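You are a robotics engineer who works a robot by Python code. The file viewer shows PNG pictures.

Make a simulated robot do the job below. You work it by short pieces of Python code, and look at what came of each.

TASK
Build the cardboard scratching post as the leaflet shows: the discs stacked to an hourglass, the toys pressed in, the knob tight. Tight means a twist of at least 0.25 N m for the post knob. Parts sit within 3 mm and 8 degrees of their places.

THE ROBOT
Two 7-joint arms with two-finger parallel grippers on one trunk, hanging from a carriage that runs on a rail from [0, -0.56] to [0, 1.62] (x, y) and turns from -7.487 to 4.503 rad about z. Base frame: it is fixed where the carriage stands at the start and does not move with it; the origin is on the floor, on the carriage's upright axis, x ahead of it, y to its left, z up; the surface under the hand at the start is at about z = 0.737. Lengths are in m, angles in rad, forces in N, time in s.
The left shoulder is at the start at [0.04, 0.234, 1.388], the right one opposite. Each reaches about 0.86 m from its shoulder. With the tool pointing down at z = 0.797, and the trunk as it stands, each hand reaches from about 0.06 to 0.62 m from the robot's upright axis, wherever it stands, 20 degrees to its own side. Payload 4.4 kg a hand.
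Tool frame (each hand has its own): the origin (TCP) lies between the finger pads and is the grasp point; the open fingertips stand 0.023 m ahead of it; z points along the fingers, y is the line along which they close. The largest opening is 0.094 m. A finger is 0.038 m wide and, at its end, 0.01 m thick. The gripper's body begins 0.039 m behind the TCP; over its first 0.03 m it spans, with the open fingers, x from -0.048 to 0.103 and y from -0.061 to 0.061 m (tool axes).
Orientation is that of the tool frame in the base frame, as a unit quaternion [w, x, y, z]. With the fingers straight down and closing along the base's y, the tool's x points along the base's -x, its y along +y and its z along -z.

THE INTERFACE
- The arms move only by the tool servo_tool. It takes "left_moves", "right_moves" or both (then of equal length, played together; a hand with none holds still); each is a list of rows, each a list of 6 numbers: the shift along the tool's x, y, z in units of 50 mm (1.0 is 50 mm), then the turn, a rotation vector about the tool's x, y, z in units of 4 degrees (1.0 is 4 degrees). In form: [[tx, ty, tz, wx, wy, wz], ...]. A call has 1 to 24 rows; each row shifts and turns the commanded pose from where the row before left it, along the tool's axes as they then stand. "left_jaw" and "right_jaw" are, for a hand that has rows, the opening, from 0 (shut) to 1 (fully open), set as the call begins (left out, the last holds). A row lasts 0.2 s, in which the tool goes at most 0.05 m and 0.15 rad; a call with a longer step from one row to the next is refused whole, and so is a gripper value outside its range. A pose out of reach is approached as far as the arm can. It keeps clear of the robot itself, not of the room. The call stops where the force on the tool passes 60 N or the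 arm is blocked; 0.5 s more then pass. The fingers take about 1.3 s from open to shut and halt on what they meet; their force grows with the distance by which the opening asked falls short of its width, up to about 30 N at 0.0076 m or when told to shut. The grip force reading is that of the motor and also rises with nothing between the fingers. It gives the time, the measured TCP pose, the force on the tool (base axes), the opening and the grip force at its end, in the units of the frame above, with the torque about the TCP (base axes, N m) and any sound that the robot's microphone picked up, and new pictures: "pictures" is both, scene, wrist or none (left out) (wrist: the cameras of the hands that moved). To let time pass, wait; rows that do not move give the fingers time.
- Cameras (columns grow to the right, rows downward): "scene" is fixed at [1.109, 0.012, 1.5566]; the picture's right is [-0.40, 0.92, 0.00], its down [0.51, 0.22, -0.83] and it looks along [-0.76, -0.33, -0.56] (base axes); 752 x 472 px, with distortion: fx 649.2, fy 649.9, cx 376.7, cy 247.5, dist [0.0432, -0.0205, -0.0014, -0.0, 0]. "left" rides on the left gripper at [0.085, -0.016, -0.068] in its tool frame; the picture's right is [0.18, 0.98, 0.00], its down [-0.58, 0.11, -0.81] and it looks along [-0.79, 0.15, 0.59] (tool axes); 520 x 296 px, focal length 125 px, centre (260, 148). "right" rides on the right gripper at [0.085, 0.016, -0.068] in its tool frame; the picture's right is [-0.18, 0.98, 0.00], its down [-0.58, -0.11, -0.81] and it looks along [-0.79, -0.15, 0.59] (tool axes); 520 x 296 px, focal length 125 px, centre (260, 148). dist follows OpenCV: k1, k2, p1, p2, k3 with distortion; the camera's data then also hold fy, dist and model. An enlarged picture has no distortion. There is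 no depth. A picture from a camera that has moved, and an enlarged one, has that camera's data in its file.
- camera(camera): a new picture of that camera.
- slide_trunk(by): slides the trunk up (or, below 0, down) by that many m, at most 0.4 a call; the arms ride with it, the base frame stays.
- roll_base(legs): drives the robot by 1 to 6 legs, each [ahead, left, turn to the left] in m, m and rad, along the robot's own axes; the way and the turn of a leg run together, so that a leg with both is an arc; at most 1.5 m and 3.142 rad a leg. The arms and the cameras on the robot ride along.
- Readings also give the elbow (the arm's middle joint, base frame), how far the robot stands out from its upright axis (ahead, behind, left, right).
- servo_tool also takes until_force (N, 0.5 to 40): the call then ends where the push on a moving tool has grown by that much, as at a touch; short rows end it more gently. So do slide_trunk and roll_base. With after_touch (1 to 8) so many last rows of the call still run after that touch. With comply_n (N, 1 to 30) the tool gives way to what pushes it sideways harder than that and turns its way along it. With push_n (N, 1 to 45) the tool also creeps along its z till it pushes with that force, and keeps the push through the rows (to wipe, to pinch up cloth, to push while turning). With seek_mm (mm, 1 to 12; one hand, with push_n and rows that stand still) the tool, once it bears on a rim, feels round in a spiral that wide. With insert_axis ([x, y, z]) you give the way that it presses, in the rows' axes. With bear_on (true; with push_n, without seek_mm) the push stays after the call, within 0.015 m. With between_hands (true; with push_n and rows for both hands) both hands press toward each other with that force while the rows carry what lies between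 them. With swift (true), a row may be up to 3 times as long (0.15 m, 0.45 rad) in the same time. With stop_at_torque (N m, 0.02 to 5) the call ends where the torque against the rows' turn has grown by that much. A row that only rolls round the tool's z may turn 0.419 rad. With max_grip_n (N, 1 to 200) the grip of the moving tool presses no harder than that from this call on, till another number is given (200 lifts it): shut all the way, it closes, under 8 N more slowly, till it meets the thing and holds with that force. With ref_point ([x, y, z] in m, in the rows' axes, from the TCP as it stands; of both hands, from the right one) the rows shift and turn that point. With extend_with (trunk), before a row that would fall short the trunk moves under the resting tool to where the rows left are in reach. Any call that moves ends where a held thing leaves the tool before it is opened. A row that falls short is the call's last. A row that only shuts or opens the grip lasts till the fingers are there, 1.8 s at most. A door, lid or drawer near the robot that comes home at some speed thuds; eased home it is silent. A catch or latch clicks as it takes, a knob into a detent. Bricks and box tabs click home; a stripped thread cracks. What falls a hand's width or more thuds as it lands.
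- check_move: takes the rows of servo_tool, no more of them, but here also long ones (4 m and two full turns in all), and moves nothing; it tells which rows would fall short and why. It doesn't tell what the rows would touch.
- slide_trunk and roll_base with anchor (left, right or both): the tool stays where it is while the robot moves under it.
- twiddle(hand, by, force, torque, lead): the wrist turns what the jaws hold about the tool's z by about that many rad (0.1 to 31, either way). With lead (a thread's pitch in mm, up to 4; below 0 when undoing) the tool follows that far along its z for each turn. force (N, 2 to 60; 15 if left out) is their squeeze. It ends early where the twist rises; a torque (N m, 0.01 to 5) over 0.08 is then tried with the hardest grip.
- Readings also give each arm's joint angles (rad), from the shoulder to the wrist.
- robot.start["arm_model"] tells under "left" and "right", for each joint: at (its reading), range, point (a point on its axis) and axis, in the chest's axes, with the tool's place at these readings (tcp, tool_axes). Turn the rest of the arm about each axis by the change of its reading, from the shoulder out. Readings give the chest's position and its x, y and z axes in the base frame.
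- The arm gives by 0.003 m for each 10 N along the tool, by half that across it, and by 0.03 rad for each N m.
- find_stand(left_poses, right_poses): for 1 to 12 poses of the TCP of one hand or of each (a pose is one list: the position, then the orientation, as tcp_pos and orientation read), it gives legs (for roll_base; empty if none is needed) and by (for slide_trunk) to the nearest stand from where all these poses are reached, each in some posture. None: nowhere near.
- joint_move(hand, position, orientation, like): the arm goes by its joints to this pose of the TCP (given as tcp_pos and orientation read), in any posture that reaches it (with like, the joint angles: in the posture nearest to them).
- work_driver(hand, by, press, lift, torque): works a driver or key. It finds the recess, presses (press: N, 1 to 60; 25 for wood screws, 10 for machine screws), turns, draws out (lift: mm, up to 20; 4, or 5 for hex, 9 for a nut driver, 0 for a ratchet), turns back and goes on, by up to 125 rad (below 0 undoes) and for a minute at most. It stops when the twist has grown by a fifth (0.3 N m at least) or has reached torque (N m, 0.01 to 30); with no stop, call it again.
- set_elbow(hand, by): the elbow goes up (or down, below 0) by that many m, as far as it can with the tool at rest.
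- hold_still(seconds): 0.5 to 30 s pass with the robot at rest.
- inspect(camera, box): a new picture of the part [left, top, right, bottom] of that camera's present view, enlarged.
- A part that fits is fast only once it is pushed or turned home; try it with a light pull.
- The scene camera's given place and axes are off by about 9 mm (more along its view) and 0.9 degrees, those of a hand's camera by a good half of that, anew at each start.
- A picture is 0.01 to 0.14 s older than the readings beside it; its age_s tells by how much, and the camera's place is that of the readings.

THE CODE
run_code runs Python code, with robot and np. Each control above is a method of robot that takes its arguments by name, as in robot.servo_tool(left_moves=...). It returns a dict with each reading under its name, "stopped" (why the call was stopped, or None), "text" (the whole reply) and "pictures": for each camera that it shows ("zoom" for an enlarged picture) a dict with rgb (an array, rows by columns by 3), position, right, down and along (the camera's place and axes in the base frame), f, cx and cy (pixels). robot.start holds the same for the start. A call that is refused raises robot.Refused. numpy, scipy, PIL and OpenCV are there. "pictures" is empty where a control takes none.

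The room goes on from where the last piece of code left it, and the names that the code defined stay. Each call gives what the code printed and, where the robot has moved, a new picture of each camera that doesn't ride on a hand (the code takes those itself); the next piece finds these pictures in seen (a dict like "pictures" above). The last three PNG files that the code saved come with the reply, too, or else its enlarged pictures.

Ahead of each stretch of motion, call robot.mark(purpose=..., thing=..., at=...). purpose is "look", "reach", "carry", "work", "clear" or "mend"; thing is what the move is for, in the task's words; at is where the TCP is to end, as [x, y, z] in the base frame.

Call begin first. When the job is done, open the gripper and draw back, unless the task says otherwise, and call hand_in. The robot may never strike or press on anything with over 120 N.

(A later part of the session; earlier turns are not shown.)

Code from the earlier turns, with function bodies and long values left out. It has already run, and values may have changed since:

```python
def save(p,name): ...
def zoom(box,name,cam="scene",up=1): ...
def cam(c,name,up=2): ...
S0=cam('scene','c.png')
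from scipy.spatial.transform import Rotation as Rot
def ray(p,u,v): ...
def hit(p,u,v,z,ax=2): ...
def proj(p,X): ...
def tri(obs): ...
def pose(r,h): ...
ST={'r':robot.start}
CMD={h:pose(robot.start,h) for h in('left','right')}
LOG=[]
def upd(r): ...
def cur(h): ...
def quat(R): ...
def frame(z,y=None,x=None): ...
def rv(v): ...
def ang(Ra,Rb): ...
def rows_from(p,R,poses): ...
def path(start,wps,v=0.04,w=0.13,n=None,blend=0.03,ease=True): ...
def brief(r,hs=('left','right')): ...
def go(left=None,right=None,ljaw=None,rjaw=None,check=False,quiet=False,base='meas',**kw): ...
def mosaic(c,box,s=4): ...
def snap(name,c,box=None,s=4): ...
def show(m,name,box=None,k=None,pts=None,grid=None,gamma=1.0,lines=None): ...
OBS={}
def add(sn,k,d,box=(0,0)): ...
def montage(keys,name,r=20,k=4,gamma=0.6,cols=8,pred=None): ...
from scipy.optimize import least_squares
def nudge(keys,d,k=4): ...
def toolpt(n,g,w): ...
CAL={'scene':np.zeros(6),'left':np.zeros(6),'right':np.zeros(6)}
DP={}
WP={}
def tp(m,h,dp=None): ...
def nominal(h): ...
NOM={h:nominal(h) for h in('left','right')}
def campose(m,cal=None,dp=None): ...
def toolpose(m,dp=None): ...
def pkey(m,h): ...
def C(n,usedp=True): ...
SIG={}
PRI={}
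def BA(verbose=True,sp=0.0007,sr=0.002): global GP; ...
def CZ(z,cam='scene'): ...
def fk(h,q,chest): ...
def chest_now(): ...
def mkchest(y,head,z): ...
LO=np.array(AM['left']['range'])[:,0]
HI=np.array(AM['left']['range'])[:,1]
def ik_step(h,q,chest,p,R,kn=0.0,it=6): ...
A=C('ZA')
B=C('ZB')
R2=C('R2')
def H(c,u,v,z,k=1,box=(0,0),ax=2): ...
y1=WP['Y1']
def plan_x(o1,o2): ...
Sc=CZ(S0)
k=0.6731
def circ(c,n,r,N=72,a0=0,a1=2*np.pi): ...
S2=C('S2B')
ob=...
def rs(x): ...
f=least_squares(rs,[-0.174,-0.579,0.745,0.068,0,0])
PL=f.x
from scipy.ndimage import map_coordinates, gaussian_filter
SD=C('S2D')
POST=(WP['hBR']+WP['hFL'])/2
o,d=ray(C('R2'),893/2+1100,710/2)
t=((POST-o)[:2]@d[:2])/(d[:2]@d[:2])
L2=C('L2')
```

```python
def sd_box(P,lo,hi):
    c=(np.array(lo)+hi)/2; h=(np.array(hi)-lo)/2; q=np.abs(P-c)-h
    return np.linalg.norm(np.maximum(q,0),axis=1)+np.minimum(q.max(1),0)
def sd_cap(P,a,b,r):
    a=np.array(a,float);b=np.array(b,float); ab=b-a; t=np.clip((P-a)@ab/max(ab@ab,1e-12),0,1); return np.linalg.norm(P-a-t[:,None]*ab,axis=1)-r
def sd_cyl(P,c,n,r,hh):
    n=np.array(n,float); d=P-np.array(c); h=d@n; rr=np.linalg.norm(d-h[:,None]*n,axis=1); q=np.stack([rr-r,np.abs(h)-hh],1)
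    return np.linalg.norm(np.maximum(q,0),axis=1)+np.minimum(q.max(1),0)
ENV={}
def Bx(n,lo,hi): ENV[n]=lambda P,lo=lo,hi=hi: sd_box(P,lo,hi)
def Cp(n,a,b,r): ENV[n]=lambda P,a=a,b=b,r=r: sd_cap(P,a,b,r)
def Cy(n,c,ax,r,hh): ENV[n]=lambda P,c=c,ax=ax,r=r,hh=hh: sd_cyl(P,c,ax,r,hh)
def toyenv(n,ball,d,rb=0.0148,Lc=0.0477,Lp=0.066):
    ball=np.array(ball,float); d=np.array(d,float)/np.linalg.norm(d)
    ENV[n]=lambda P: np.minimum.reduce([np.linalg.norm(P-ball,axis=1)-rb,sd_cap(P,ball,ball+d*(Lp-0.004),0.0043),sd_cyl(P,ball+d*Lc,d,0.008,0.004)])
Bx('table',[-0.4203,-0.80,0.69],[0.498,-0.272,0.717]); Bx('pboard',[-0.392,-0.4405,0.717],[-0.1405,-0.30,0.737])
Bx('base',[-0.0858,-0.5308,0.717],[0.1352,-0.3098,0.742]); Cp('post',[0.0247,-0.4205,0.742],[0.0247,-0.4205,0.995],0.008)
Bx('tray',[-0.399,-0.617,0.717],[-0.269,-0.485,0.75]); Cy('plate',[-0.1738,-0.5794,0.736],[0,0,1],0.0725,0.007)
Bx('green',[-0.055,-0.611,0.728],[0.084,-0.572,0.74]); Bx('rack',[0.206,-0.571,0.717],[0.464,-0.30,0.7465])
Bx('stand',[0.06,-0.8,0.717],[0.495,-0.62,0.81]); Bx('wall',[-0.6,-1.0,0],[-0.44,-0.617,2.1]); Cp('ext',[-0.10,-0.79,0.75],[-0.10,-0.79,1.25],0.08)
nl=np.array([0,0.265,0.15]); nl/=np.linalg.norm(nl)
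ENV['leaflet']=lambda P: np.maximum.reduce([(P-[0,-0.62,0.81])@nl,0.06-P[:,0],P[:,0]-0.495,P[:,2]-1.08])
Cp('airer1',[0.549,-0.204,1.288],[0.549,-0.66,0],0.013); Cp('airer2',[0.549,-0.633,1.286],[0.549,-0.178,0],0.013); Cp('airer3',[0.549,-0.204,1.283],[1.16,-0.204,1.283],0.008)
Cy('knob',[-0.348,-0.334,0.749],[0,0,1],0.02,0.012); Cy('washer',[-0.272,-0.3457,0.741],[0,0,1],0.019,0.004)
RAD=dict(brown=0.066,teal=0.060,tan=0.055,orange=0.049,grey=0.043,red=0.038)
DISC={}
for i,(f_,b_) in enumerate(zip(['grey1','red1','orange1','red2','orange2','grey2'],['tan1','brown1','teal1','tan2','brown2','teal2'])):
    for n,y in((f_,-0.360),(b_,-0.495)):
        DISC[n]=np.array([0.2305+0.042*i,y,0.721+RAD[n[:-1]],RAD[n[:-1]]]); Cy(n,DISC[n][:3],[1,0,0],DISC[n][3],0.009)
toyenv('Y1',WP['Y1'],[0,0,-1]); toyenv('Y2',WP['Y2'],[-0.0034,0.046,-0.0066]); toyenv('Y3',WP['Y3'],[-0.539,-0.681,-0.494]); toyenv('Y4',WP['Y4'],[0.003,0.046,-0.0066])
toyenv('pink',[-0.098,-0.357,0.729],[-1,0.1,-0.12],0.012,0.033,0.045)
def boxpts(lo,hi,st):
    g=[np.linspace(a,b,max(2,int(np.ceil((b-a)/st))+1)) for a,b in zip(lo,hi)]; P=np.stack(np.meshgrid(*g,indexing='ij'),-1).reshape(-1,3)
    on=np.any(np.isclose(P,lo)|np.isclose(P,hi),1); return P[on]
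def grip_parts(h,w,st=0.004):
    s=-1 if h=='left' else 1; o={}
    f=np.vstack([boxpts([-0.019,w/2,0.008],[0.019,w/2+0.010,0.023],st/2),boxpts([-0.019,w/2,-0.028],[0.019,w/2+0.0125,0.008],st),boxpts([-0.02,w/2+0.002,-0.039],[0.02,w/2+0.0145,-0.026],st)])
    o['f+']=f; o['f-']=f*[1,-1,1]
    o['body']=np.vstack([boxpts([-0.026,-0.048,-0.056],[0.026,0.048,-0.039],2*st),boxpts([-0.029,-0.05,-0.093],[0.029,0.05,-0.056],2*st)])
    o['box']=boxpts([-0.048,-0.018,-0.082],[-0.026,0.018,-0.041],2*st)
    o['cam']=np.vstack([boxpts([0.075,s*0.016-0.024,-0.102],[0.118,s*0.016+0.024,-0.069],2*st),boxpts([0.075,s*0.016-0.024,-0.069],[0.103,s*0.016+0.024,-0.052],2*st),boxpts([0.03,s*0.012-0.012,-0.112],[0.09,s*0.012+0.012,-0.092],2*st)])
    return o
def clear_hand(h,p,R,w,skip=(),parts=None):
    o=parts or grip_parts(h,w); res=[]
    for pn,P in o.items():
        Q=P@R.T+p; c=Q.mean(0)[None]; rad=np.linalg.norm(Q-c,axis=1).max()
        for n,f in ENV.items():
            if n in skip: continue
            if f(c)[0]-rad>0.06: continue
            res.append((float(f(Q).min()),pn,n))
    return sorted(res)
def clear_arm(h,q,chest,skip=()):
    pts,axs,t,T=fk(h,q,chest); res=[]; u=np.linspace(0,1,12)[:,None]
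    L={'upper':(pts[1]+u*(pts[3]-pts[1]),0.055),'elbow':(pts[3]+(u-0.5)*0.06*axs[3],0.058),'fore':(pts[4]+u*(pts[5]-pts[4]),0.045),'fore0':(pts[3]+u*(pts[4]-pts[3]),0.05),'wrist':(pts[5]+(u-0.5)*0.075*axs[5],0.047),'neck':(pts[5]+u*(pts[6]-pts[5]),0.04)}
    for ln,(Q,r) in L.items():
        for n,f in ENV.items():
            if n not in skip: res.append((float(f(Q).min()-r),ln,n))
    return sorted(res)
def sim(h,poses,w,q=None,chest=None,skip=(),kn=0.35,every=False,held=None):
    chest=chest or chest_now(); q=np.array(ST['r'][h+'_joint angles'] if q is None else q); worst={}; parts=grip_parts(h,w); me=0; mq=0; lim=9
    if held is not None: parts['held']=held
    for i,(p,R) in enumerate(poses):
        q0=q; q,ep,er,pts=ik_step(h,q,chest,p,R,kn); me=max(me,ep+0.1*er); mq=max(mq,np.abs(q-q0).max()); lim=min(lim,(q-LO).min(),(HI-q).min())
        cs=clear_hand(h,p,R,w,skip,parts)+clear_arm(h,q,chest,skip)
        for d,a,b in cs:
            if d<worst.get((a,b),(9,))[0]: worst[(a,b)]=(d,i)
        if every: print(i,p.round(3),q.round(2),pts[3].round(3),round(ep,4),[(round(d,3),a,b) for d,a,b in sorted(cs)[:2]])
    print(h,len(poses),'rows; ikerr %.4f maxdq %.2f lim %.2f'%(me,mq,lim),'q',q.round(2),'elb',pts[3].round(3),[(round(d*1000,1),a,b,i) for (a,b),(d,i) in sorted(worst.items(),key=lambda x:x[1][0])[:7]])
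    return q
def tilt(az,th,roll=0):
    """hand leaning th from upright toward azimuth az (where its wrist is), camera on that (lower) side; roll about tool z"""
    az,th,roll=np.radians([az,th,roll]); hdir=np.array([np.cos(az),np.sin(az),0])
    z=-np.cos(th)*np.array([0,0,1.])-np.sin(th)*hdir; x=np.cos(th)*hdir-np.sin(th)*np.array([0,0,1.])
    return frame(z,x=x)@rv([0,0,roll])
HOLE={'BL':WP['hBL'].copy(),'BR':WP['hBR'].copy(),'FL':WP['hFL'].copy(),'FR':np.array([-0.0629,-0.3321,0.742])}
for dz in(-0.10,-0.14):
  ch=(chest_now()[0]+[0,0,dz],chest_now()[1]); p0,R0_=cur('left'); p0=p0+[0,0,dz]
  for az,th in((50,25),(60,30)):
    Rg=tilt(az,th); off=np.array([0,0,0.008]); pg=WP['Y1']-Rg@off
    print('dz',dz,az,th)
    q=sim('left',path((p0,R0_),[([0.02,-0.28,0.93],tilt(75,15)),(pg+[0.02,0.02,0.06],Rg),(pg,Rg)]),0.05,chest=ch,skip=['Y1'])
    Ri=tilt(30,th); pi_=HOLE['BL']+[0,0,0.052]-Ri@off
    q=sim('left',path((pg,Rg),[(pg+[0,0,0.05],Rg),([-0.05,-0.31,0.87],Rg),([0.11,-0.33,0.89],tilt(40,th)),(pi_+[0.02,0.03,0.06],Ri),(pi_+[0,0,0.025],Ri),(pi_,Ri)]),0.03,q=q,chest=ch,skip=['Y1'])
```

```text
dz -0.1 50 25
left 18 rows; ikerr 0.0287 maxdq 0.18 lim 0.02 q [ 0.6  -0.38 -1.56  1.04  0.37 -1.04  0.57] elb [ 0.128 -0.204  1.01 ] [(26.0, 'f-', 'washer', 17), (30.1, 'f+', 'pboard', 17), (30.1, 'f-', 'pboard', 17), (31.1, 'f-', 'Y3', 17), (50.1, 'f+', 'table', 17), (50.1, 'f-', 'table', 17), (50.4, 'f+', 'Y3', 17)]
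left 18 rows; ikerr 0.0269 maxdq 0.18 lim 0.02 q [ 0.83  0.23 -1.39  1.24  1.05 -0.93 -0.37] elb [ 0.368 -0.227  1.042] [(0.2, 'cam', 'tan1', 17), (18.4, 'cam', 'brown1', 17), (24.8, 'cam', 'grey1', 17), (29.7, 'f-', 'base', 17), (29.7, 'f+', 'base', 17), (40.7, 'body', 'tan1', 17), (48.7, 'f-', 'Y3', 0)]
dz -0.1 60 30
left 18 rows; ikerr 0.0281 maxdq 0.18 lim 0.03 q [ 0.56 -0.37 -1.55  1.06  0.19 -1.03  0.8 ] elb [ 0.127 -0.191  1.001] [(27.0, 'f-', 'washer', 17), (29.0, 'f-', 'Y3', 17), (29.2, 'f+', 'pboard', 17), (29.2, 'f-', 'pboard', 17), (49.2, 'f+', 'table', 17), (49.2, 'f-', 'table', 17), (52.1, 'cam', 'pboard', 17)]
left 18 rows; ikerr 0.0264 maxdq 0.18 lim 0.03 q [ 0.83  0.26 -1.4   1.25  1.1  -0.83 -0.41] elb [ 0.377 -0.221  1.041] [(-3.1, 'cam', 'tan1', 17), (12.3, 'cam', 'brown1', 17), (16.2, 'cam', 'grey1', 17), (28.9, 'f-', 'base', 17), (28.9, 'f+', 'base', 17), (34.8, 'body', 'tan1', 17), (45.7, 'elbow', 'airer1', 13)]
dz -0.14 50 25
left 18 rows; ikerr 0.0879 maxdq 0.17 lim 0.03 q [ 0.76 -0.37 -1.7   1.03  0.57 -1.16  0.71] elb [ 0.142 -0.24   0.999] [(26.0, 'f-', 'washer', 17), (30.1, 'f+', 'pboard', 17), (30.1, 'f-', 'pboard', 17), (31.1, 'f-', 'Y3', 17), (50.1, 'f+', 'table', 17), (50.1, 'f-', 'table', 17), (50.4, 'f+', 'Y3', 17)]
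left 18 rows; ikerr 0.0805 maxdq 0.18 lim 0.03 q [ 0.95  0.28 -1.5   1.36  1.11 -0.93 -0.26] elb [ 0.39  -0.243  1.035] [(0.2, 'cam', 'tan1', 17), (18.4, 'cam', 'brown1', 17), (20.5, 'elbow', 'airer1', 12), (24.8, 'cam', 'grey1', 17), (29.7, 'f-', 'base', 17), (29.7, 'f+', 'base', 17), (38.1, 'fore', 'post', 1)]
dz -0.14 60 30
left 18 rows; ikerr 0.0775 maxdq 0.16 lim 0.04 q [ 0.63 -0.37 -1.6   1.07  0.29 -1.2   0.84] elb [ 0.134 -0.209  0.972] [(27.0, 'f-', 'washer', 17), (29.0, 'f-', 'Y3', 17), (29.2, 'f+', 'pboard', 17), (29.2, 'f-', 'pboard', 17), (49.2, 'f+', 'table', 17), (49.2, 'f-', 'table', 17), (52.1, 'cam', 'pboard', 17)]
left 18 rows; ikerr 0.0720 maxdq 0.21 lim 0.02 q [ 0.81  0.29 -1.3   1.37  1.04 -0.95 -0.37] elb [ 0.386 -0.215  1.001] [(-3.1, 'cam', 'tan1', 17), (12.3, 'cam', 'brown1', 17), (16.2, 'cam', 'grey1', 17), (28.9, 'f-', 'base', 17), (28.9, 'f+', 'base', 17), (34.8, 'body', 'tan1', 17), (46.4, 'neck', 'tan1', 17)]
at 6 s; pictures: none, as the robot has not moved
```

```python
for dz in(-0.08,-0.12):
  ch=(chest_now()[0]+[0,0,dz],chest_now()[1]); p0,R0_=cur('right'); p0=p0+[0,0,dz]
  for az,th,az2 in((110,20,180),(120,30,190)):
    Rg=tilt(az,th); off=np.array([0,0,0.008]); pg=WP['Y1']-Rg@off
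    print('dz',dz,az,th)
    q=sim('right',path((p0,R0_),[(pg-Rg[:,2]*0.07,Rg),(pg,Rg)]),0.05,chest=ch,skip=['Y1'])
    Ri=tilt(az2,th); pi_=HOLE['BL']+[0,0,0.052]-Ri@off
    q=sim('right',path((pg,Rg),[(pg+[0,0,0.05],Rg),([-0.08,-0.53,0.86],tilt(az2-15,th)),(pi_+[-0.03,-0.01,0.045],Ri),(pi_+[0,0,0.025],Ri),(pi_,Ri)]),0.03,q=q,chest=ch,skip=['Y1'])
```

```text
dz -0.08 110 20
right 8 rows; ikerr 0.0000 maxdq 0.17 lim 0.18 q [ 0.07  1.08 -0.94  1.98  0.36 -0.91  0.99] elb [-0.51  -0.222  1.109] [(19.3, 'f-', 'Y3', 7), (31.1, 'f+', 'pboard', 7), (31.1, 'f-', 'pboard', 7), (44.2, 'f-', 'washer', 7), (51.1, 'f+', 'table', 7), (51.1, 'f-', 'table', 7), (53.5, 'f+', 'washer', 7)]
right 16 rows; ikerr 0.0000 maxdq 0.16 lim 0.41 q [ 0.75  0.32 -1.27  1.27  0.97 -1.03 -0.43] elb [-0.228 -0.373  1.045] [(8.3, 'wrist', 'post', 13), (18.4, 'fore', 'post', 15), (30.7, 'f+', 'base', 15), (30.7, 'f-', 'base', 15), (36.8, 'body', 'post', 13), (40.6, 'cam', 'post', 15), (41.7, 'f-', 'Y3', 0)]
dz -0.08 120 30
right 8 rows; ikerr 0.0000 maxdq 0.23 lim 0.15 q [-0.02  1.11 -0.91  1.97  0.16 -0.69  0.97] elb [-0.521 -0.207  1.117] [(16.1, 'f-', 'Y3', 7), (29.2, 'f+', 'pboard', 7), (29.2, 'f-', 'pboard', 7), (43.5, 'cam', 'knob', 7), (49.2, 'f+', 'table', 7), (49.2, 'f-', 'table', 7), (50.6, 'f-', 'washer', 7)]
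right 16 rows; ikerr 0.0000 maxdq 0.20 lim 0.42 q [ 0.75  0.35 -1.28  1.23  1.23 -0.89 -0.78] elb [-0.242 -0.375  1.049] [(20.1, 'wrist', 'post', 14), (28.9, 'f+', 'base', 15), (28.9, 'f-', 'base', 15), (37.4, 'f-', 'Y3', 0), (39.6, 'fore', 'post', 15), (44.3, 'body', 'post', 15), (51.8, 'cam', 'base', 15)]
dz -0.12 110 20
right 7 rows; ikerr 0.0000 maxdq 0.19 lim 0.15 q [ 0.08  1.14 -0.91  2.1   0.41 -0.98  1.01] elb [-0.523 -0.226  1.091] [(19.3, 'f-', 'Y3', 6), (31.1, 'f+', 'pboard', 6), (31.1, 'f-', 'pboard', 6), (44.2, 'f-', 'washer', 6), (51.1, 'f+', 'table', 6), (51.1, 'f-', 'table', 6), (53.5, 'f+', 'washer', 6)]
right 16 rows; ikerr 0.0000 maxdq 0.16 lim 0.31 q [ 0.78  0.36 -1.25  1.39  0.98 -1.11 -0.37] elb [-0.24  -0.383  1.017] [(7.1, 'wrist', 'post', 13), (21.1, 'fore', 'post', 15), (30.7, 'f+', 'base', 15), (30.7, 'f-', 'base', 15), (36.8, 'body', 'post', 13), (40.6, 'cam', 'post', 15), (41.7, 'f-', 'Y3', 0)]
dz -0.12 120 30
right 8 rows; ikerr 0.0000 maxdq 0.23 lim 0.12 q [-0.01  1.19 -0.9   2.09  0.2  -0.75  0.99] elb [-0.534 -0.214  1.104] [(16.1, 'f-', 'Y3', 7), (29.2, 'f-', 'pboard', 7), (29.2, 'f+', 'pboard', 7), (43.5, 'cam', 'knob', 7), (49.2, 'f+', 'table', 7), (49.2, 'f-', 'table', 7), (50.6, 'f-', 'washer', 7)]
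right 16 rows; ikerr 0.0000 maxdq 0.20 lim 0.31 q [ 0.77  0.4  -1.25  1.36  1.2  -0.96 -0.69] elb [-0.256 -0.383  1.019] [(18.0, 'wrist', 'post', 14), (28.9, 'f+', 'base', 15), (28.9, 'f-', 'base', 15), (37.4, 'f-', 'Y3', 0), (41.1, 'fore', 'post', 15), (44.3, 'body', 'post', 15), (51.8, 'cam', 'base', 15)]
at 6 s; pictures: none, as the robot has not moved
```

```python
robot.mark(purpose="reach",thing="yellow toy",at=[-0.238,-0.40,0.796])
r=upd(robot.slide_trunk(by=-0.08)); brief(r); print(r['chest position'])
Rg=tilt(118,30); off=np.array([0,0,0.008]); pg=WP['Y1']-Rg@off
ps=path(cur('right'),[(pg-Rg[:,2]*0.075,Rg)])
sim('right',ps,0.05); r=go(right=ps,rjaw=0.5)
snap('R3','right',[0,0,520,222]); show('R3','a.png')
```

```text
t 7.5 stopped: None
  left [ 0.3519 -0.2425  0.9599] z [ 0.  0. -1.] y [0.961 0.277 0.   ] F [-0.7, -0.6, 0.4] M [0.0, -0.04, -0.03] w 0.0942 g 0.0 elb [0.5689, 0.0008, 1.1339] q [0.496, 1.049, -0.965, 2.297, 0.97, -1.595, 1.08]
  right [-0.1689 -0.4221  1.0305] z [-0.     0.003 -1.   ] y [0.961 0.277 0.   ] F [-0.8, 0.2, -0.3] M [0.02, 0.02, 0.0] w 0.094 g 0.1 elb [-0.468, -0.3109, 1.128] q [0.517, 1.0, -0.719, 2.314, 1.124, -1.81, 1.025]
[-0.0006, 0.0013, 1.3076]
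right 6 rows; ikerr 0.0000 maxdq 0.25 lim 0.15 q [-0.11  1.29 -0.88  2.21  0.09 -0.77  1.15] elb [-0.552 -0.206  1.179] [(50.2, 'f-', 'Y1', 5), (50.2, 'f+', 'Y1', 5), (135.2, 'neck', 'Y1', 5), (158.2, 'neck', 'knob', 5), (168.4, 'neck', 'washer', 5), (176.3, 'neck', 'pboard', 5), (176.4, 'neck', 'Y3', 5)]
right err mm [-0.6  1.9  0.3] deg [-0.17 -0.05  0.14]
t 9.2 stopped: None
  right [-0.2564 -0.3667  0.8609] z [ 0.237 -0.443 -0.865] y [ 0.882  0.472 -0.001] F [-0.3, 0.4, 0.1] M [-0.03, 0.05, -0.02] w 0.0464 g 0.0 elb [-0.5542, -0.1973, 1.1743] q [-0.206, 1.272, -0.778, 2.218, 0.098, -0.77, 1.114]
a.png box [0, 0, 2080, 888] k 0.6731
at 9 s; pictures: scene, a.png
```

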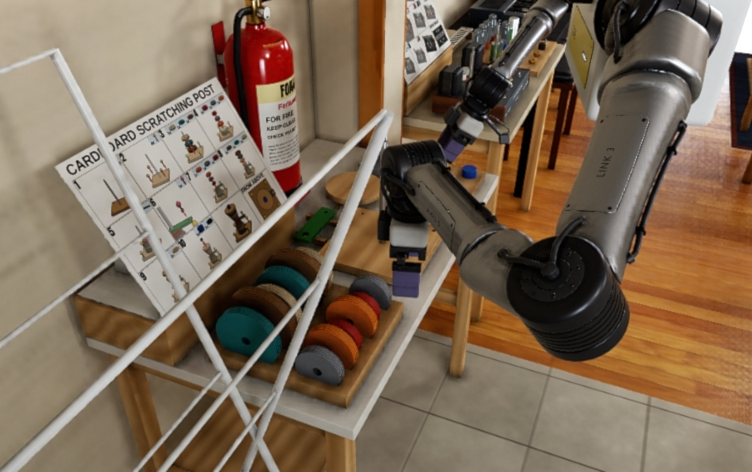

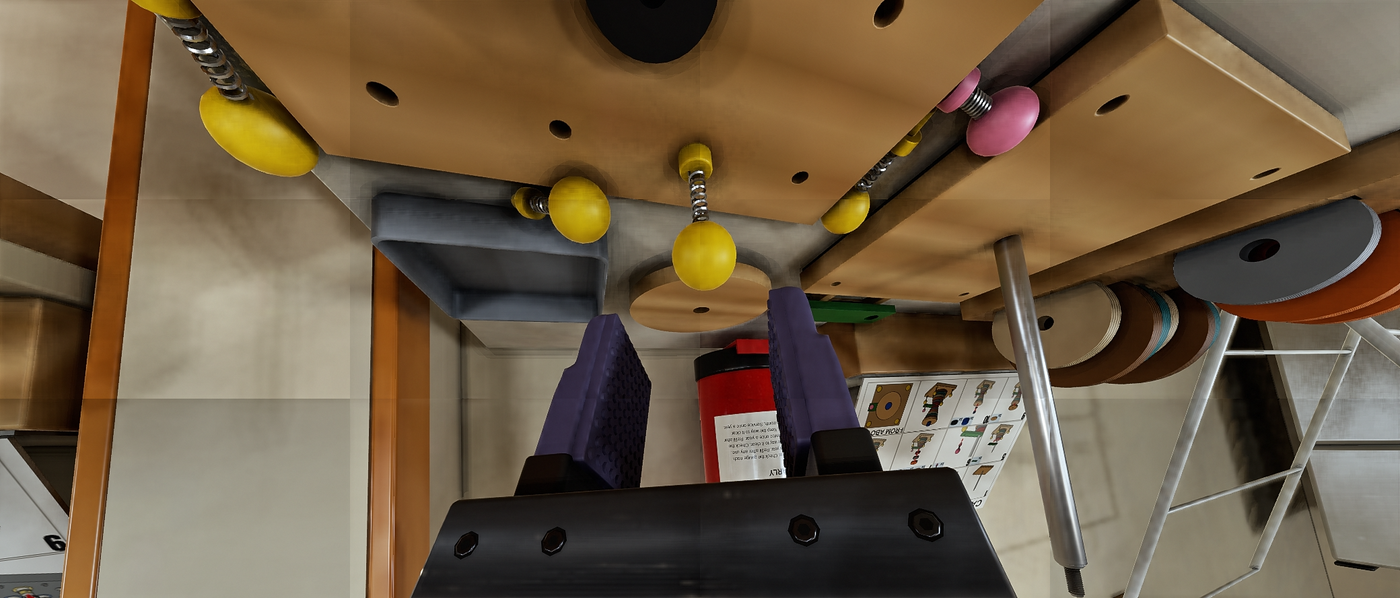

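```python
def colorness(img,kind):
    im=img.astype(np.float32)+4; s=im.sum(2)
    if kind=='yellow': return (im[...,1]-im[...,2])/(im[...,1]+im[...,2])
    if kind=='pink': return (im[...,0]+im[...,2]*1.2-2.2*im[...,1])/s
    if kind=='blue': return (im[...,2]-im[...,0])/s
def fitball(n,X,rb,kind='yellow',srch=8,draw=None,free=True):
    c=C(n); f=gaussian_filter(colorness(c['rgb'],kind),0.8); o=c['position']; d=np.array(X)-o; D=np.linalg.norm(d); d/=D; a=np.arcsin(rb/D)
    for it in range(3):
        ring=lambda aa: proj(c,o+circ(d*np.cos(aa),d,np.sin(aa),90))
        e0=ring(a); e1=ring(a*1.01); nn=e1-e0; nn/=np.linalg.norm(nn,axis=1)[:,None]
        s=np.arange(-srch,srch+0.01,0.25); Pp=e0[:,None]+s[None,:,None]*nn[:,None]
        v=map_coordinates(f,[Pp[...,1]-0.5,Pp[...,0]-0.5],order=1,mode='nearest'); g=-np.gradient(v,axis=1); j=g.argmax(1); gm=g.max(1)
        E=Pp[np.arange(len(j)),j]; ok=(gm>0.3*np.percentile(gm,80))&(j>0)&(j<len(s)-1)&(E[:,1]>2)
        Rr=np.array([ray(c,*e)[1] for e in E[ok]]); u=np.cross(d,[0.3,0.5,0.8]); u/=np.linalg.norm(u); w=np.cross(d,u)
        def rs(x):
            dd=d+x[0]*u+x[1]*w; dd/=np.linalg.norm(dd); return (np.arccos(np.clip(Rr@dd,-1,1))-(x[2] if free else a))*c['f']
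        ff=least_squares(rs,[0,0,a],loss='cauchy',f_scale=0.4,x_scale=0.002); d=d+ff.x[0]*u+ff.x[1]*w; d/=np.linalg.norm(d); a=ff.x[2] if free else a; srch=max(3,srch/2)
    uv=proj(c,o+d)[0]; print(n,'ball uv',uv.round(1),'r at that range %.2f mm'%(1000*D*np.sin(a)),'inl',int((np.abs(ff.fun)<0.7).sum()),'centre for rb',o+d*rb/np.sin(a))
    return uv,o+d*rb/np.sin(a),d
for b in('Y1','Y2','Y3','Y4'):
    for s in('R2','R3','ZB' if b=='Y2' else 'ZA'):
        uv,_,_=fitball(s,WP[b],0.0148); print('   ',b,(uv-OBS.get((s,b),uv)).round(1))
        if not(b=='Y3' and s=='ZA'): OBS[(s,b)]=uv
n0=len(OBS)
add('R3',0.6731,{'pb1':(382,94),'pb2':(560,129),'pb4':(800,177),'pb5':(889,12),'hFR':(1112,105),'hFL':(1266,173),'hBR':(836,284),'hBL':(965,294),'plateh':(702,310),'cFL':(1350,150),'cFR':(1167,35),'greyh':(1260,251)})
add('S2B',1.3,{'cFR':(1252,491)}); add('R2',2,{'greyh':(1261,170)},(1100,0))
keys=list(OBS)[n0:]; montage(keys,'a.png',r=36,k=3,cols=6,gamma=0.8)
show('R3','b.png',[1180,60,1620,380],k=3,gamma=0.8)
```

```text
R2 ball uv [929.9  96. ] r at that range 15.08 mm inl 69 centre for rb [-0.2348 -0.4038  0.7956]
    Y1 [0.9 0.5]
R3 ball uv [1046.3  381.1] r at that range 14.60 mm inl 77 centre for rb [-0.2351 -0.4082  0.7897]
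    Y1 [0. 0.]
ZA ball uv [268.1 221.7] r at that range 14.35 mm inl 66 centre for rb [-0.2781 -0.4188  0.7645]
    Y1 [0.  1.1]
R2 ball uv [1111.5  145. ] r at that range 14.90 mm inl 62 centre for rb [-0.1251 -0.4265  0.7354]
    Y2 [ 0.5 -0. ]
R3 ball uv [1255.3  308.5] r at that range 15.16 mm inl 34 centre for rb [-0.1286 -0.4243  0.7373]
    Y2 [0. 0.]
ZB ball uv [174.8 248.8] r at that range 14.20 mm inl 75 centre for rb [-0.1774 -0.4465  0.6976]
    Y2 [-0.9  0.6]
R2 ball uv [856.7 137.2] r at that range 14.97 mm inl 64 centre for rb [-0.288  -0.4339  0.7569]
    Y3 [ 0.7 -0.3]
R3 ball uv [861.8 312.1] r at that range 14.88 mm inl 53 centre for rb [-0.2892 -0.4358  0.7546]
    Y3 [0. 0.]
ZA ball uv [238.2 228.6] r at that range 14.39 mm inl 50 centre for rb [-0.329  -0.4484  0.7293]
    Y3 [0.1 1.1]
R2 ball uv [673.6 117.1] r at that range 14.22 mm inl 77 centre for rb [-0.4209 -0.4454  0.7139]
    Y4 [1.1 1.1]
R3 ball uv [393.1 197.3] r at that range 14.77 mm inl 65 centre for rb [-0.4116 -0.4428  0.7333]
    Y4 [0. 0.]
ZA ball uv [316.7 149.5] r at that range 15.01 mm inl 43 centre for rb [-0.3906 -0.4338  0.7422]
    Y4 [1.1 2.6]
b.png box [1180, 60, 1620, 380] k 3
at 9 s; pictures: a.png, b.png
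```

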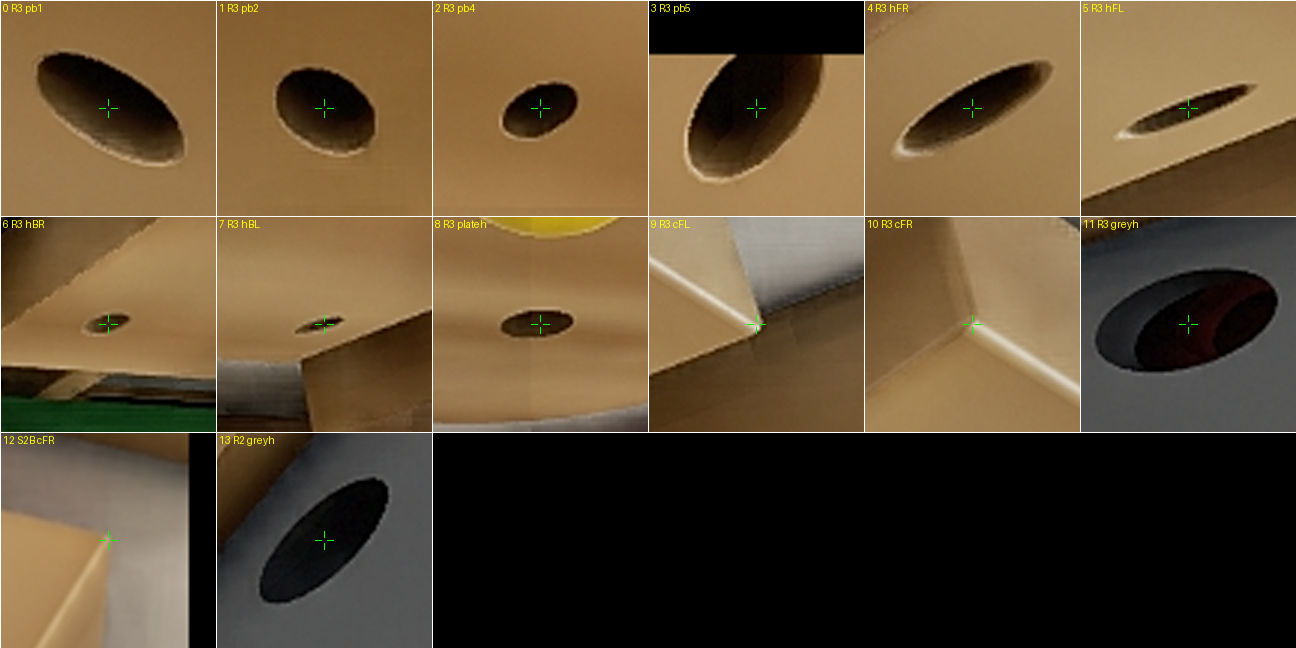

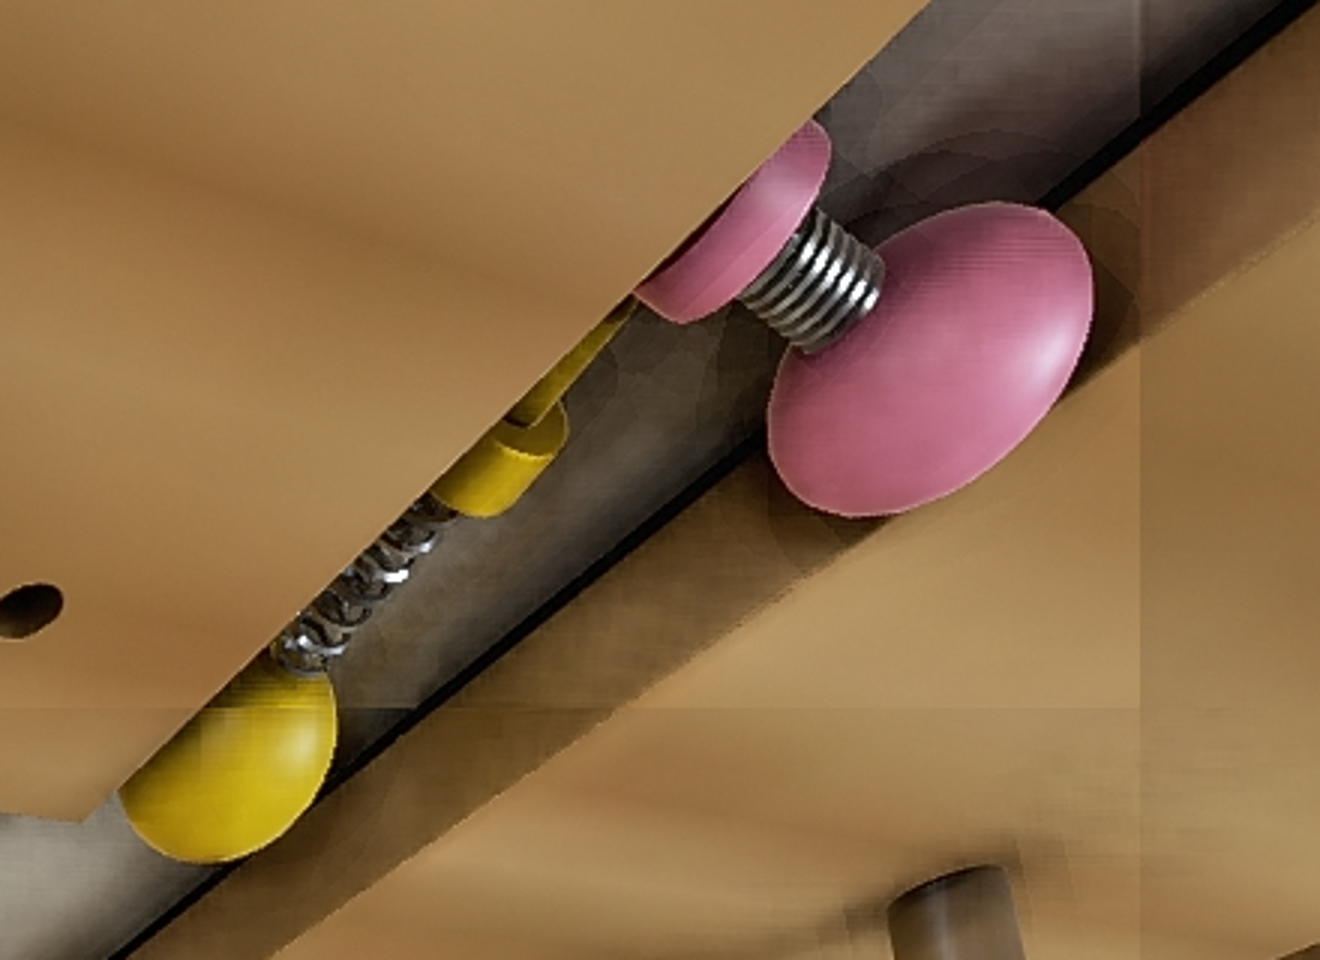

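```python
nudge(keys,{0:(3,0),1:(2,4),2:(-1,3),4:(0,1),5:(-2,3),6:(-2,0),7:(-4,1),8:(-3,0),11:(-1,-3),9:(2,3)},k=3)
OBS.pop(('R3','pb5')); SIG['cFR']=1.5
R3=C('R3')
Xp=tri([(R3,930/3+1180,360/3+60),(C('ZB'),785/4+130,495/4+190)]); print('pink',Xp)
for s in('R3','ZB'):
    uv,_,_=fitball(s,Xp[0],0.0125,'pink'); OBS[(s,'pink')]=uv
BA(verbose=False)
for n in ['hBR','hBL','hFL','hFR','Y1','Y2','Y3','Y4','pink','pb1','pb2','pb4','gs','gb','cFL','cFR','plateh','greyh']: print(n,WP[n])
print({k[1:]:(np.degrees(v[:3]).round(2),(v[3:]*1000).round(1)) for k,v in DP.items()})
R3=C('R3')
print('pink collar',tri([(R3,757/3+1180,235/3+60),(C('ZB'),885/4+130,428/4+190)]))
print('Y1 collar base',hit(R3,695/0.6731,157/0.6731,0.741))
```

```text
pink (array([-0.0974, -0.3547,  0.7373]), array([0.0005, 0.0005]))
R3 ball uv [1486.7  182.6] r at that range 13.39 mm inl 66 centre for rb [-0.1106 -0.3502  0.7468]
ZB ball uv [325.5 311.8] r at that range 12.78 mm inl 21 centre for rb [-0.0706 -0.3463  0.7558]
scene deg [ 0.95 -0.58 -0.28] mm [ 5.7  9.8 -5.6] sd [0.09 0.06 0.07] [1.9 1.3 1.8]
left deg [-0.14 -0.44 -0.25] mm [ 6.6  0.3 -4.4] sd [0.08 0.14 0.12] [0.6 0.2 0.5]
right deg [ 0.37 -0.25  0.06] mm [-2.1 -1.6  5.8] sd [0.08 0.13 0.11] [0.5 0.2 0.5]
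grip [ 26.3  21.7  39.5 -48.   25.3  47.3 -39.   18.4   0.9  23.2]
n 122 median 0.31 big: []
hBR [-0.0635 -0.5091  0.7419]
hBL [ 0.1127 -0.509   0.7421]
hFL [ 0.1128 -0.3325  0.7421]
hFR [-0.0631 -0.3326  0.7419]
Y1 [-0.2357 -0.4058  0.7891]
Y2 [-0.1245 -0.4277  0.7325]
Y3 [-0.2892 -0.4358  0.7526]
Y4 [-0.4112 -0.4412  0.732 ]
pink [-0.0984 -0.355   0.7371]
pb1 [-0.3565 -0.4063  0.7374]
pb2 [-0.2961 -0.4062  0.7377]
pb4 [-0.1757 -0.4061  0.7378]
gs [-0.0375 -0.5914  0.7399]
gb [ 0.0647 -0.5913  0.7399]
cFL [ 0.1345 -0.311   0.7418]
cFR [-0.0843 -0.3111  0.7416]
plateh [-0.1735 -0.5794  0.7443]
greyh [ 0.2208 -0.3604  0.7654]
{(np.float64(0.4454), np.float64(-0.0506), np.float64(1.0096)): (array([ 0.03,  0.01, -0.01]), array([ 0.1, -0. , -0.2])), (np.float64(0.358), np.float64(-0.2798), np.float64(1.1101)): (array([0.03, 0.03, 0.02]), array([-0.1,  0.3, -0.1])), (np.float64(0.3141), np.float64(-0.4259), np.float64(0.9809)): (array([ 0.01, -0.01, -0.  ]), array([ 0.1,  0. , -0.1])), (np.float64(0.3298), np.float64(0.2707), np.float64(1.0411)): (array([ 0.01,  0.04, -0.  ]), array([-0.,  0., -0.])), (np.float64(-0.1693), np.float64(-0.4222), np.float64(1.1099)): (array([-0.1 , -0.07, -0.  ]), array([ 0.3, -0.6,  0.4])), (np.float64(0.3512), np.float64(-0.2437), np.float64(1.0407)): (array([-0.06, -0.03, -0.03]), array([-0.3, -0.3,  0.3])), (np.float64(-0.2564), np.float64(-0.3667), np.float64(0.8609)): (array([ 0.08, -0.01, -0.03]), array([-0.1,  0.5, -1.2]))}
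pink collar (array([-0.1242, -0.3534,  0.7297]), array([0.0002, 0.0002]))
Y1 collar base [-0.237 -0.403  0.741]
at 9 s; pictures: none, as the robot has not moved
```

```python
pg=WP['Y1']-Rg@off
robot.mark(purpose="reach",thing="yellow toy",at=pg.tolist())
r=go(right=path(cur('right'),[(pg,Rg)],v=0.03))
def still(h,n=1): return [cur(h)]*n
def jaw(h,val,**kw):
    r=upd(robot.servo_tool(**{h+'_moves':[[0]*6],h+'_jaw':float(val)},**kw)); LOG.append(r['text']); brief(r,[h]); return r
r=jaw('right',0.0)
snap('R4','right',[195,40,325,188]); show('R4','a.png')
```

```text
right err mm [-0.6 -1.7 -2.3] deg [-0.09  0.03  0.03]
t 10.4 stopped: None
  right [-0.2382 -0.4039  0.7937] z [ 0.234 -0.443 -0.865] y [ 0.883  0.47  -0.001] F [1.3, -0.7, 0.9] M [0.0, 0.02, -0.01] w 0.0464 g 0.1 elb [-0.5147, -0.1967, 1.1109] q [-0.075, 1.072, -0.838, 1.965, 0.164, -0.714, 0.946]
t 11.7 stopped: None
  right [-0.2365 -0.4037  0.7935] z [ 0.236 -0.441 -0.866] y [0.882 0.47  0.   ] F [-0.4, 0.1, -0.6] M [0.01, -0.01, 0.03] w 0.028 g 30.4 elb [-0.5159, -0.1981, 1.1047] q [-0.075, 1.072, -0.838, 1.967, 0.166, -0.716, 0.946]
a.png box [0, 0, 520, 592] k 1.6892
at 12 s; pictures: scene, a.png
```

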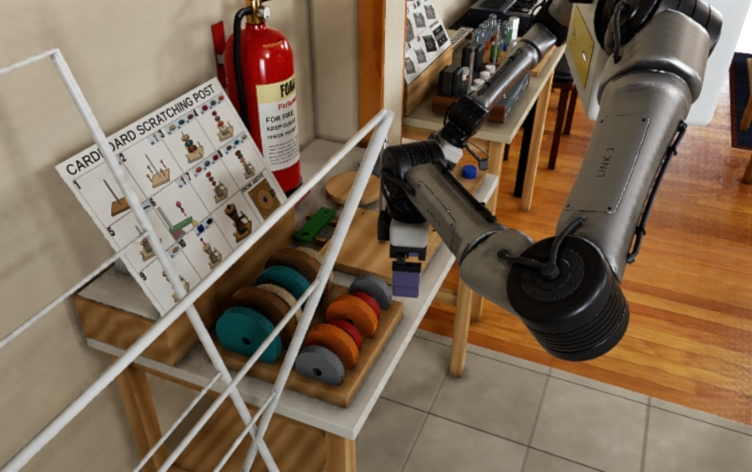

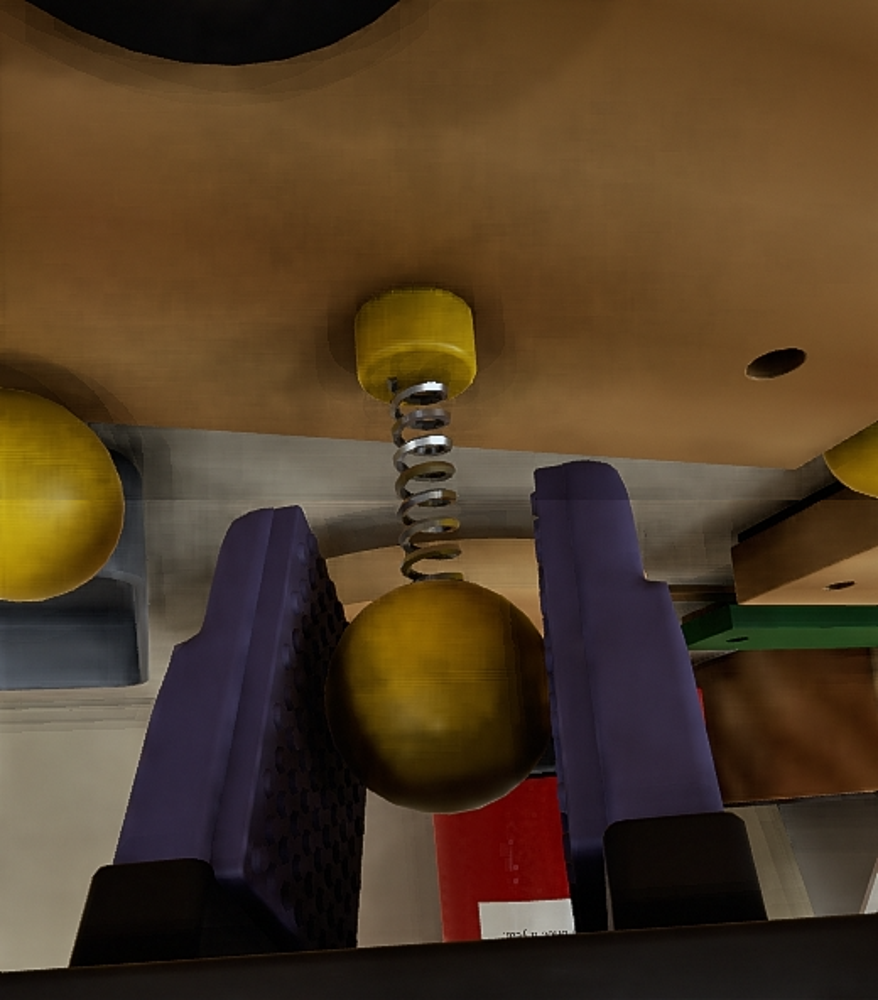

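```python
def blend(h,r,a):
    p,R=pose(r,h); q,Q=CMD[h]; CMD[h]=(q+a*(p-q), rv(a*Rot.from_matrix(R@Q.T).as_rotvec())@Q)
def go(left=None,right=None,ljaw=None,rjaw=None,check=False,quiet=False,alpha=0.25,**kw):
    a={}; n=max(len(x) for x in (left,right) if x is not None)
    for h,ps,j in(('left',left,ljaw),('right',right,rjaw)):
        if ps is None: continue
        ps=list(ps)+[ps[-1]]*(n-len(ps))
        a[h+'_moves']=rows_from(*CMD[h],ps)
        if j is not None and not check: a[h+'_jaw']=float(j)
    if check:
        r=robot.check_move(**a); print(r['text']); return r
    r=upd(robot.servo_tool(**a,**kw)); LOG.append(r['text'])
    for h,ps in(('left',left),('right',right)):
        if ps is not None:
            CMD[h]=(np.array(ps[-1][0],float),ps[-1][1]); p,R=pose(r,h); e=p-ps[-1][0]
            if not quiet: print(h,'err mm',(e*1000).round(1),'deg',np.degrees(Rot.from_matrix(R@ps[-1][1].T).as_rotvec()).round(2))
            blend(h,r,1.0 if (r['stopped'] or np.linalg.norm(e)>0.005 or any(k in kw for k in('push_n','comply_n'))) else alpha)
    if not quiet: brief(r,[h for h,ps in(('left',left),('right',right)) if ps is not None])
    extra=[l for l in r['text'].split('\n') if not any(l.startswith(s) for s in('clock','left_','right_','left joints','right joints','trunk travel','robot x','stands out','chest'))]
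    if extra: print(extra)
    return r
CMD['right']=(np.array([-0.2373,-0.4038,0.7936]),cur('right')[1]); CMD['left']=cur('left')
for n in('BL','BR','FL','FR'): HOLE[n]=WP['h'+n].copy()
ENV.pop('Y1'); toyenv('pink',WP['pink'],[-0.96,0.06,-0.27],0.013,0.027,0.043)
pg,Rg=CMD['right']; off=Rg.T@(WP['Y1']-pg); print(off)
Ri=rv([0,0,np.radians(203-118)])@Rg; pi_=HOLE['BL']+[0,0,0.0517]-Ri@off
ps=path(CMD['right'],[(pg+[0,0,0.055],Rg),([-0.07,-0.535,0.865],rv([0,0,-0.25])@Ri),(pi_+[-0.03,-0.012,0.05],Ri),(pi_+[0,0,0.028],Ri)],blend=0.02)
ps=path(CMD['right'],[(pg+[0,0,0.024],Rg)],n=2,ease=False)+path((pg+[0,0,0.024],Rg),[(pg+[0,0,0.055],Rg),([-0.07,-0.535,0.865],rv([0,0,-0.25])@Ri),(pi_+[-0.03,-0.012,0.05],Ri),(pi_+[0,0,0.028],Ri)],blend=0.02)
q=sim('right',ps,0.028); sim('right',[(pi_,Ri)],0.028,q=q); go(right=ps,check=True)
```

```text
[0.0001 0.0005 0.0052]
right 19 rows; ikerr 0.0000 maxdq 0.20 lim 0.41 q [ 0.79  0.34 -1.25  1.22  1.33 -1.03 -1.03] elb [-0.234 -0.384  1.06 ] [(30.1, 'f-', 'Y3', 0), (39.2, 'f-', 'pboard', 0), (39.2, 'f+', 'pboard', 0), (42.6, 'wrist', 'post', 18), (51.5, 'fore', 'post', 18), (52.0, 'body', 'post', 15), (53.0, 'cam', 'knob', 0)]
right 1 rows; ikerr 0.0000 maxdq 0.10 lim 0.70 q [ 0.76  0.3  -1.24  1.12  1.34 -1.   -1.11] elb [-0.222 -0.375  1.05 ] [(27.0, 'f-', 'base', 0), (27.0, 'f+', 'base', 0), (45.0, 'wrist', 'post', 0), (46.7, 'cam', 'leaflet', 0), (47.1, 'body', 'leaflet', 0), (48.3, 'body', 'stand', 0), (48.9, 'fore', 'post', 0)]
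every row is in reach
at 12 s; pictures: scene
```

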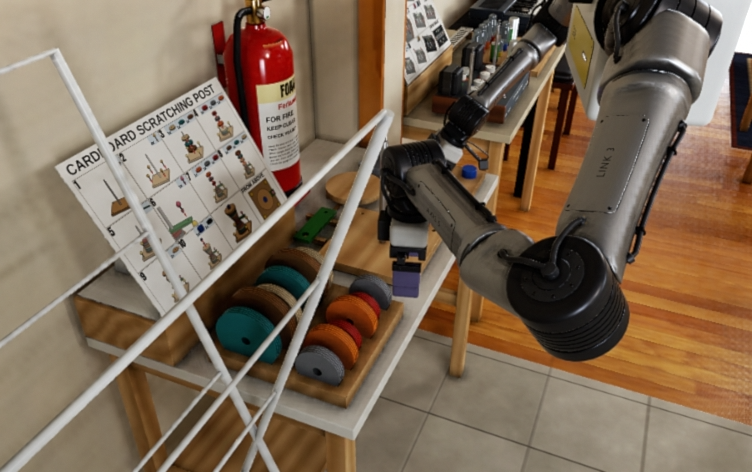

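```python
robot.mark(purpose="carry",thing="yellow toy",at=pi_.tolist())
r=go(right=ps)
def around(name,h,X,s=4,half=(65,37)):
    """mosaic of camera h round the base-frame point X"""
    if h=='scene': c=CZ(S0)
    else:
        p,R=cur(h); P,Q=NOM[h]; cc=CAL[h]; Rc=R@rv(cc[:3])@Q; c=dict(position=p+R@(P+cc[3:]),right=Rc[:,0],down=Rc[:,1],along=Rc[:,2],f=124.6,cx=260,cy=148)
    u,v=proj(c,X)[0]; W,Hh=(752,472) if h=='scene' else (520,296)
    u=np.clip(u,half[0],W-half[0]); v=np.clip(v,half[1],Hh-half[1])
    return snap(name,h,[u-half[0],v-half[1],u+half[0],v+half[1]],s)
around('R5','right',HOLE['BL']+[0,0,0.04],6,(43,49)); around('L5','left',HOLE['BL']+[0,0,0.03],6,(43,24)); around('S5','scene',HOLE['BL']+[0,0,0.04],6,(62,38))
for s,f in(('R5','a.png'),('L5','b.png'),('S5','c.png')): show(s,f,k=2 if s!='S5' else 1.5,pts=proj(C(s),[HOLE['BL'],HOLE['BL']+[0,0,0.028],HOLE['BL']+[0,0,0.0797]]),gamma=0.8)
```

```text
right err mm [-0.2 -1.6  0.1] deg [ 0.18  0.01 -0.2 ]
t 16.0 stopped: None
  right [ 0.1104 -0.512   0.8265] z [ 0.461  0.197 -0.865] y [-0.388  0.921  0.003] F [0.7, 0.1, 0.8] M [-0.01, 0.01, -0.03] w 0.028 g 29.9 elb [-0.2368, -0.3932, 1.0681] q [0.831, 0.353, -1.326, 1.218, 1.388, -0.983, -1.016]
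a.png box [0, 0, 520, 587] k 2
b.png box [0, 0, 520, 296] k 2
c.png box [0, 0, 760, 472] k 1.5
at 16 s; pictures: scene, a.png, b.png, c.png
```

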